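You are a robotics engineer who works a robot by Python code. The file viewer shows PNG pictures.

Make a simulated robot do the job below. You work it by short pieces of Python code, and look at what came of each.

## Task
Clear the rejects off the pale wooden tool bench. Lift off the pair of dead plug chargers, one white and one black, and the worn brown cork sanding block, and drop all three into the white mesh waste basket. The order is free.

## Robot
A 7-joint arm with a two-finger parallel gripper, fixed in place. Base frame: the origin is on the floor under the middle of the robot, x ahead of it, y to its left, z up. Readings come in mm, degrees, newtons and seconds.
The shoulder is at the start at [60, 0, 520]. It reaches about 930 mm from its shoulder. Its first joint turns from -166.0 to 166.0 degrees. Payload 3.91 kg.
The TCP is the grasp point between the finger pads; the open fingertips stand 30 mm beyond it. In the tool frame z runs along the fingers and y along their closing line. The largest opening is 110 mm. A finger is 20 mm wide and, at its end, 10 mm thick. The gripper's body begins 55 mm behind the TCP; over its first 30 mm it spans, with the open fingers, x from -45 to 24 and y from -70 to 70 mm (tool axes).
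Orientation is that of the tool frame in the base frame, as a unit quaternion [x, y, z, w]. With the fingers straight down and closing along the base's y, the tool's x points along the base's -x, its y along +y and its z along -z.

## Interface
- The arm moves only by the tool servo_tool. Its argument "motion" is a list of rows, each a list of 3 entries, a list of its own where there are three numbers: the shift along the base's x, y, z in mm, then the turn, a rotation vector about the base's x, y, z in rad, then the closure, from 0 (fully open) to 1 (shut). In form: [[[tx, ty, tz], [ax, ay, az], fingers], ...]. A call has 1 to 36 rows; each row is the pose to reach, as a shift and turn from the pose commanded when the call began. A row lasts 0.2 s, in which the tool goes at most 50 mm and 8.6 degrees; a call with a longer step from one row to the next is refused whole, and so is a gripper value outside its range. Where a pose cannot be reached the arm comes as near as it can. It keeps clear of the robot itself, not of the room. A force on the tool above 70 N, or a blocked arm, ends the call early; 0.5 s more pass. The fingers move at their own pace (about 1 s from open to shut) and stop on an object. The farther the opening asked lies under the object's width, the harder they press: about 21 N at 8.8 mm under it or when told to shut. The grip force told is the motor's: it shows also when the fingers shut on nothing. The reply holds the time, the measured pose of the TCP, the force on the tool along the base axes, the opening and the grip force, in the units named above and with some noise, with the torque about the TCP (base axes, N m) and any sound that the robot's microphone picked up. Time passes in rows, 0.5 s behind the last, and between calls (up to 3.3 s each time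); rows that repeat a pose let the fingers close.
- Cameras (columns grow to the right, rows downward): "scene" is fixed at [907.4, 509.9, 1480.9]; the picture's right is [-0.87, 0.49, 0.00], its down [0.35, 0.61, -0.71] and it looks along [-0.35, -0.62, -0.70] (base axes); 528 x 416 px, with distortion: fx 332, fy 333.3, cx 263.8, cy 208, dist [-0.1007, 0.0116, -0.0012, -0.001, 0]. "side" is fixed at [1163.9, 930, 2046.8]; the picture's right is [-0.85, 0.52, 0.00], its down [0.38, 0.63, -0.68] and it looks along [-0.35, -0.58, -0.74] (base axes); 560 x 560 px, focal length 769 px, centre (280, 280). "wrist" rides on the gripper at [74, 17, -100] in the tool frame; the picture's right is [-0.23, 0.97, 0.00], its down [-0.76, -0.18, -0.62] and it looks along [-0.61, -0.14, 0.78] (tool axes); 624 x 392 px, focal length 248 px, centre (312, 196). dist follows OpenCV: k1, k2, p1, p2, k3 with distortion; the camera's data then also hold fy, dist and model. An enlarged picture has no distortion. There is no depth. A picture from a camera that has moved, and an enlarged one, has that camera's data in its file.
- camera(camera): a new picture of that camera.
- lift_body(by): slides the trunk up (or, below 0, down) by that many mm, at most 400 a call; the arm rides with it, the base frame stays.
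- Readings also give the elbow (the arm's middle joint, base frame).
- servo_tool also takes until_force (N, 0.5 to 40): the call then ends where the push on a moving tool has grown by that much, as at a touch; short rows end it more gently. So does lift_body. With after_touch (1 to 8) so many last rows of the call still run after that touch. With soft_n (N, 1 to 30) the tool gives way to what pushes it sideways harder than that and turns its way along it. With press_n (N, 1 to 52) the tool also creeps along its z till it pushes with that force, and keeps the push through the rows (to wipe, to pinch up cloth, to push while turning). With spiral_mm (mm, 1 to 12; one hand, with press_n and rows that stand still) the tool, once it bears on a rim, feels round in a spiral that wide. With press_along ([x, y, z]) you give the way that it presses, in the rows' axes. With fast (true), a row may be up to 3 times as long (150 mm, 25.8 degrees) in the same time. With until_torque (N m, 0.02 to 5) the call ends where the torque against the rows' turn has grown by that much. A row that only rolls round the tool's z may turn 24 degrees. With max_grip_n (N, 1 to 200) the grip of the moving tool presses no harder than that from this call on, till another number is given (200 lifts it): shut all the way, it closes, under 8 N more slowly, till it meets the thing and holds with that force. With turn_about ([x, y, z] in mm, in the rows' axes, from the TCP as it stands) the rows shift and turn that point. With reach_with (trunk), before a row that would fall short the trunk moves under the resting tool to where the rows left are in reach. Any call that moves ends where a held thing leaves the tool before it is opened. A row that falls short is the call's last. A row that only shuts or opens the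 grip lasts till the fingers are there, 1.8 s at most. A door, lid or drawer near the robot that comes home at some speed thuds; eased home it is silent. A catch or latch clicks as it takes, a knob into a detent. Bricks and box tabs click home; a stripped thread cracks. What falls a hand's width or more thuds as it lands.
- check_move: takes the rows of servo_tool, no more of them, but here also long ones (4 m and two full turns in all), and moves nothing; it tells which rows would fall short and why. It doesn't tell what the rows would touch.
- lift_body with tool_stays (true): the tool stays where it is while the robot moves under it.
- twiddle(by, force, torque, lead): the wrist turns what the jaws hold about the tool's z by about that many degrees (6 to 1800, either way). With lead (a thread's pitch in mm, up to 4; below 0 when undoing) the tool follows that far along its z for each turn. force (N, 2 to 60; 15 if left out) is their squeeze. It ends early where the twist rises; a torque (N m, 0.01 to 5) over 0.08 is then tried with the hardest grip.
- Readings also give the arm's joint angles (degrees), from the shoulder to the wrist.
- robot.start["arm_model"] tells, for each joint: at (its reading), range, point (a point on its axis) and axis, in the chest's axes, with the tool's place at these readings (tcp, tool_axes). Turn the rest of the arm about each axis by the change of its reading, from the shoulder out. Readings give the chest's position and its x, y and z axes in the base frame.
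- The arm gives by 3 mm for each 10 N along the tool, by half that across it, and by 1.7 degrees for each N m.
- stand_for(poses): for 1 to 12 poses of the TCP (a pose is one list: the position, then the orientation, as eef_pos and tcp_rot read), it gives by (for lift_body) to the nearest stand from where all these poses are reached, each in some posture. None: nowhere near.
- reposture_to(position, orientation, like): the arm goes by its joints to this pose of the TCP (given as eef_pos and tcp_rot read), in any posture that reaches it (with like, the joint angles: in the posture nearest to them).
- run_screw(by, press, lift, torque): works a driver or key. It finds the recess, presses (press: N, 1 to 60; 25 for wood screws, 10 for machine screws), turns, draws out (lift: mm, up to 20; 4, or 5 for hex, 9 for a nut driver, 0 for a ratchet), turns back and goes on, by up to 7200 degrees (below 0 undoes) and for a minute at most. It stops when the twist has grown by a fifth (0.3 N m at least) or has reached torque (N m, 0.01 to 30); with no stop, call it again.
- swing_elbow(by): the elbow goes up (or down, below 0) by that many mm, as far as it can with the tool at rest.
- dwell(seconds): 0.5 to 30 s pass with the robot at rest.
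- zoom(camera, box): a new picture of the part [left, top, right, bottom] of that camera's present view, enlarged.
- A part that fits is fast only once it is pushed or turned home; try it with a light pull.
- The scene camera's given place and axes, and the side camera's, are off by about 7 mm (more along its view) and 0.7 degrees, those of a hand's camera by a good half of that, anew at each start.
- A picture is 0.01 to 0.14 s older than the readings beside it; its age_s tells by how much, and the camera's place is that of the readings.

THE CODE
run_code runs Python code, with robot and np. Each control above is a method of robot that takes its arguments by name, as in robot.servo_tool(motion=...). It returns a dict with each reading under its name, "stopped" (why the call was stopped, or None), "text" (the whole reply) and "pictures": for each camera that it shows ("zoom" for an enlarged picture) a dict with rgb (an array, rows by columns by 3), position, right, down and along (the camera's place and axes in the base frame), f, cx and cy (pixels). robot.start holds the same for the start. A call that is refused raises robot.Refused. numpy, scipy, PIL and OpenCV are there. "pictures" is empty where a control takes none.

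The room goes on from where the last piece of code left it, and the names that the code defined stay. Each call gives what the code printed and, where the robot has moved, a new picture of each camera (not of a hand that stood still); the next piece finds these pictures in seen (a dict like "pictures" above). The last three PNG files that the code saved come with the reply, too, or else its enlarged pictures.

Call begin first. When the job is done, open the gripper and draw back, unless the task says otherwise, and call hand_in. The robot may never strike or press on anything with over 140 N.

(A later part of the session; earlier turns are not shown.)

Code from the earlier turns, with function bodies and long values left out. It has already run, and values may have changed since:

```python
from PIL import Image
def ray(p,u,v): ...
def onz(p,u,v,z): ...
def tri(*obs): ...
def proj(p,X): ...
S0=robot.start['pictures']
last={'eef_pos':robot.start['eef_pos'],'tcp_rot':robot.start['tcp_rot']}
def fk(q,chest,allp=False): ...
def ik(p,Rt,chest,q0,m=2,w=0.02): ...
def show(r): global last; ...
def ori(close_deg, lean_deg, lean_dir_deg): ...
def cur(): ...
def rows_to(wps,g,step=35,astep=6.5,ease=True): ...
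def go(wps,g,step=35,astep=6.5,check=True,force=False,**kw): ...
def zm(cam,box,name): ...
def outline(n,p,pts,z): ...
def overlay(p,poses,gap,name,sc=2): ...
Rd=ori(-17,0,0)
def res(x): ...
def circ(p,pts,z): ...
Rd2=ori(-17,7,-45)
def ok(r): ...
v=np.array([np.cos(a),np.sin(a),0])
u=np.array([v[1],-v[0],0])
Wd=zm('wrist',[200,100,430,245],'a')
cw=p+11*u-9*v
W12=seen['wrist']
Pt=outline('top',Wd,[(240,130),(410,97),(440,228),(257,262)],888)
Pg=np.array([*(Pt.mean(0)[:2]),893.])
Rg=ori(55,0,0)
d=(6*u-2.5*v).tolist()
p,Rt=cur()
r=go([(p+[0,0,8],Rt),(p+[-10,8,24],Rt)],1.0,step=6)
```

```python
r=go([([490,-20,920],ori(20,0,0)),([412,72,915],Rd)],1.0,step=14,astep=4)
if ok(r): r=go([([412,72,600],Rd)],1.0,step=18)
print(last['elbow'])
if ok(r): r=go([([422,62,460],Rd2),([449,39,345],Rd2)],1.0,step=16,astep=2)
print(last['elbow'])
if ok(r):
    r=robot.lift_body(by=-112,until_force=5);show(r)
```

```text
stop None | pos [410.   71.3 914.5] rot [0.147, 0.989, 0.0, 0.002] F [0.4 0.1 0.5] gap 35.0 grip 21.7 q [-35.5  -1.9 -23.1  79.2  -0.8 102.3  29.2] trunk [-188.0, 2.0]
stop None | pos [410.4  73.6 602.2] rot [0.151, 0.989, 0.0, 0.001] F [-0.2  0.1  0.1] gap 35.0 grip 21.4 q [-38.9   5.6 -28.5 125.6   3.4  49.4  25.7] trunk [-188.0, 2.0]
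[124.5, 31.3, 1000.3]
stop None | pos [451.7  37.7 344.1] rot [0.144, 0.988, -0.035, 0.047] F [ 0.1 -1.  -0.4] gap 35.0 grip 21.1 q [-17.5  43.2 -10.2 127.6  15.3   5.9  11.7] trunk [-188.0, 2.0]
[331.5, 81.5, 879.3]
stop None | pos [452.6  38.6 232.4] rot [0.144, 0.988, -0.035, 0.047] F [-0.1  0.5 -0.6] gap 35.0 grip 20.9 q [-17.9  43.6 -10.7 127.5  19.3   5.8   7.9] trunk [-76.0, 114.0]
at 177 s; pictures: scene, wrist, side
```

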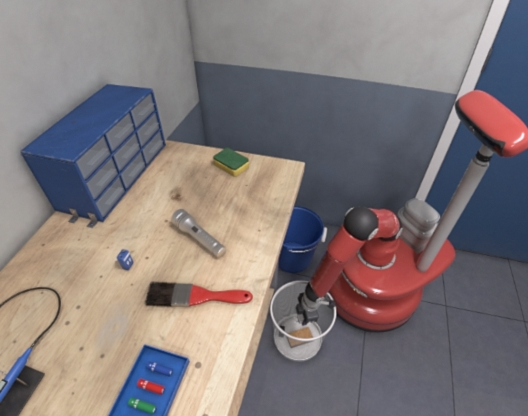

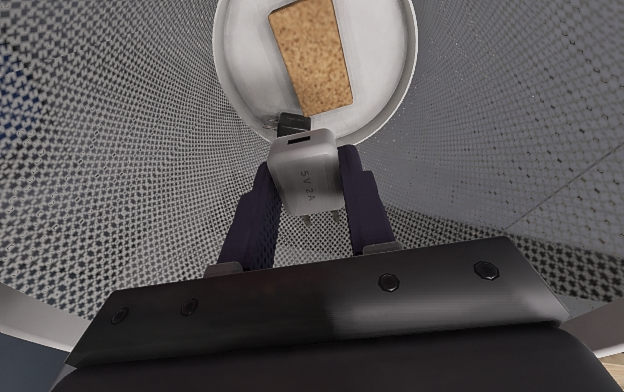

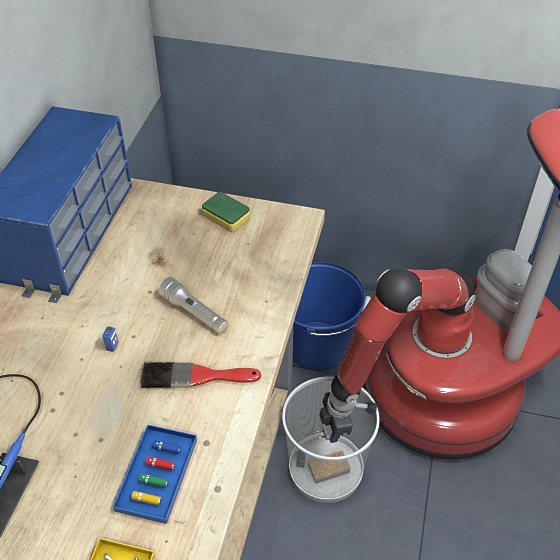

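```python
r=robot.servo_tool(motion=[[[0,0,0],[0,0,0],0.35]]*5);show(r);print(r['text'].splitlines()[-1:])
Image.fromarray(robot.camera(camera='wrist')['pictures']['wrist']['rgb']).save('a.png')
r=robot.lift_body(by=112);show(r)
r=go([([422,62,460],Rd2),([412,72,600],Rd),([405,100,900],Rd)],0.0,step=28,astep=3)
zm('wrist',[240,0,370,120],'b')
now=robot.camera(camera='side')['pictures']['side']['rgb']
df=np.abs(now.astype(int)-S0['side']['rgb'].astype(int)).max(2)
Image.fromarray(np.hstack([now,np.repeat(np.clip(df*3,0,255).astype(np.uint8)[...,None],3,2)])).save('c.png')
```

```text
stop None | pos [452.5  38.3 232. ] rot [0.145, 0.988, -0.036, 0.046] F [-0.5  0.2  0.8] gap 71.0 grip 0.0 q [-17.9  43.6 -10.7 127.5  19.2   5.8   7.9] trunk [-76.0, 114.0]
['heard: thud']
stop None | pos [450.3  39.8 342.4] rot [0.145, 0.988, -0.036, 0.046] F [ 1.  -0.3  0.3] gap 71.0 grip 0.1 q [-17.7  43.3 -10.5 127.6  16.7   6.   10.3] trunk [-188.0, 2.0]
stop None | pos [408.8  97.1 902.2] rot [0.149, 0.989, 0.002, 0.0] F [-0.5  0.1 -0.3] gap 109.9 grip 0.0 q [-39.4  -1.7 -23.   81.1  -0.4 100.3  33.4] trunk [-188.0, 2.0]
at 186 s; pictures: scene, wrist, side, a.png, b.png, c.png
```

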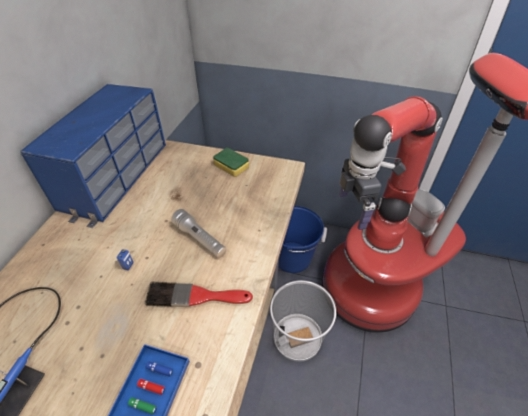

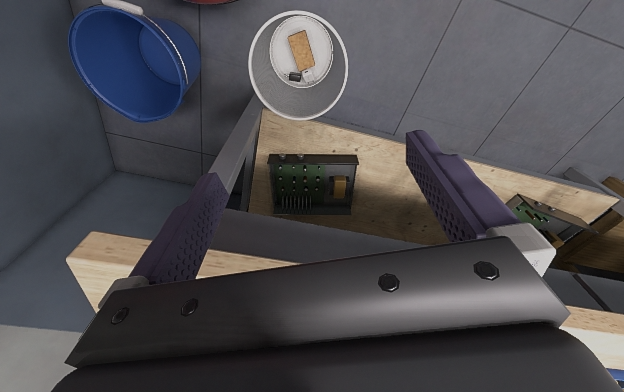

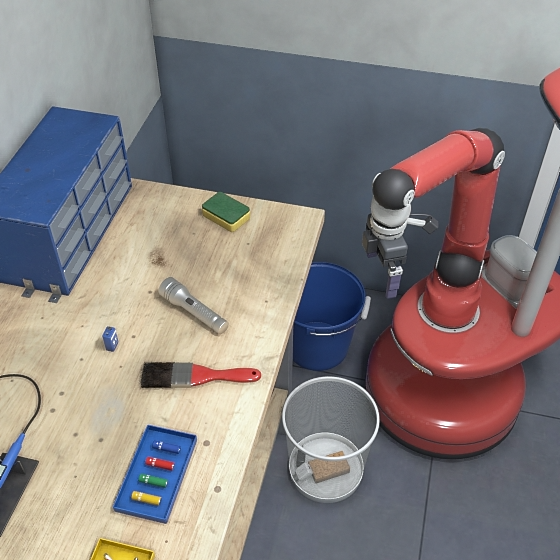

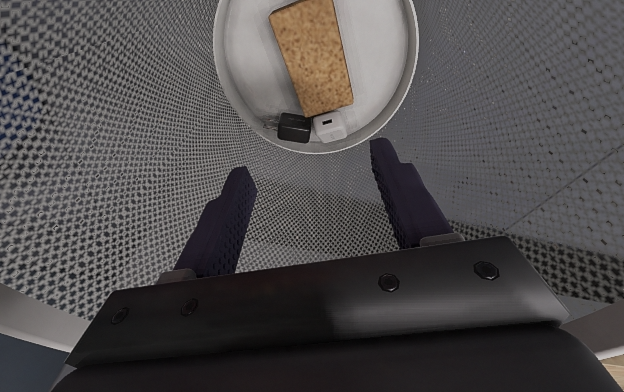

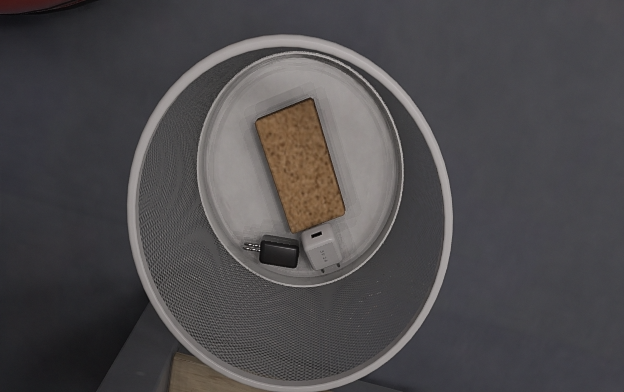

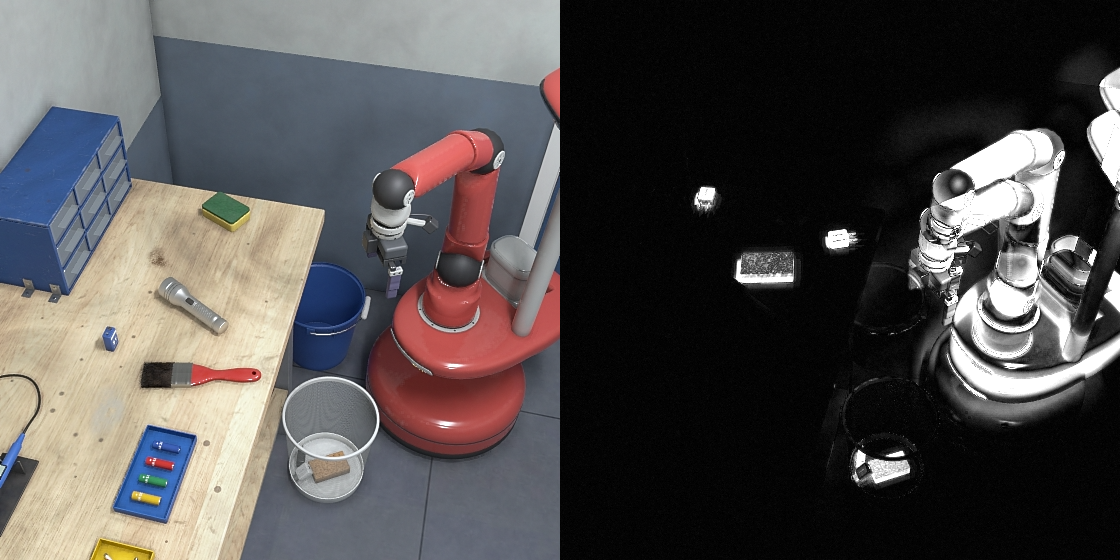

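Request:
hand_in()

```text
Handed in.
```

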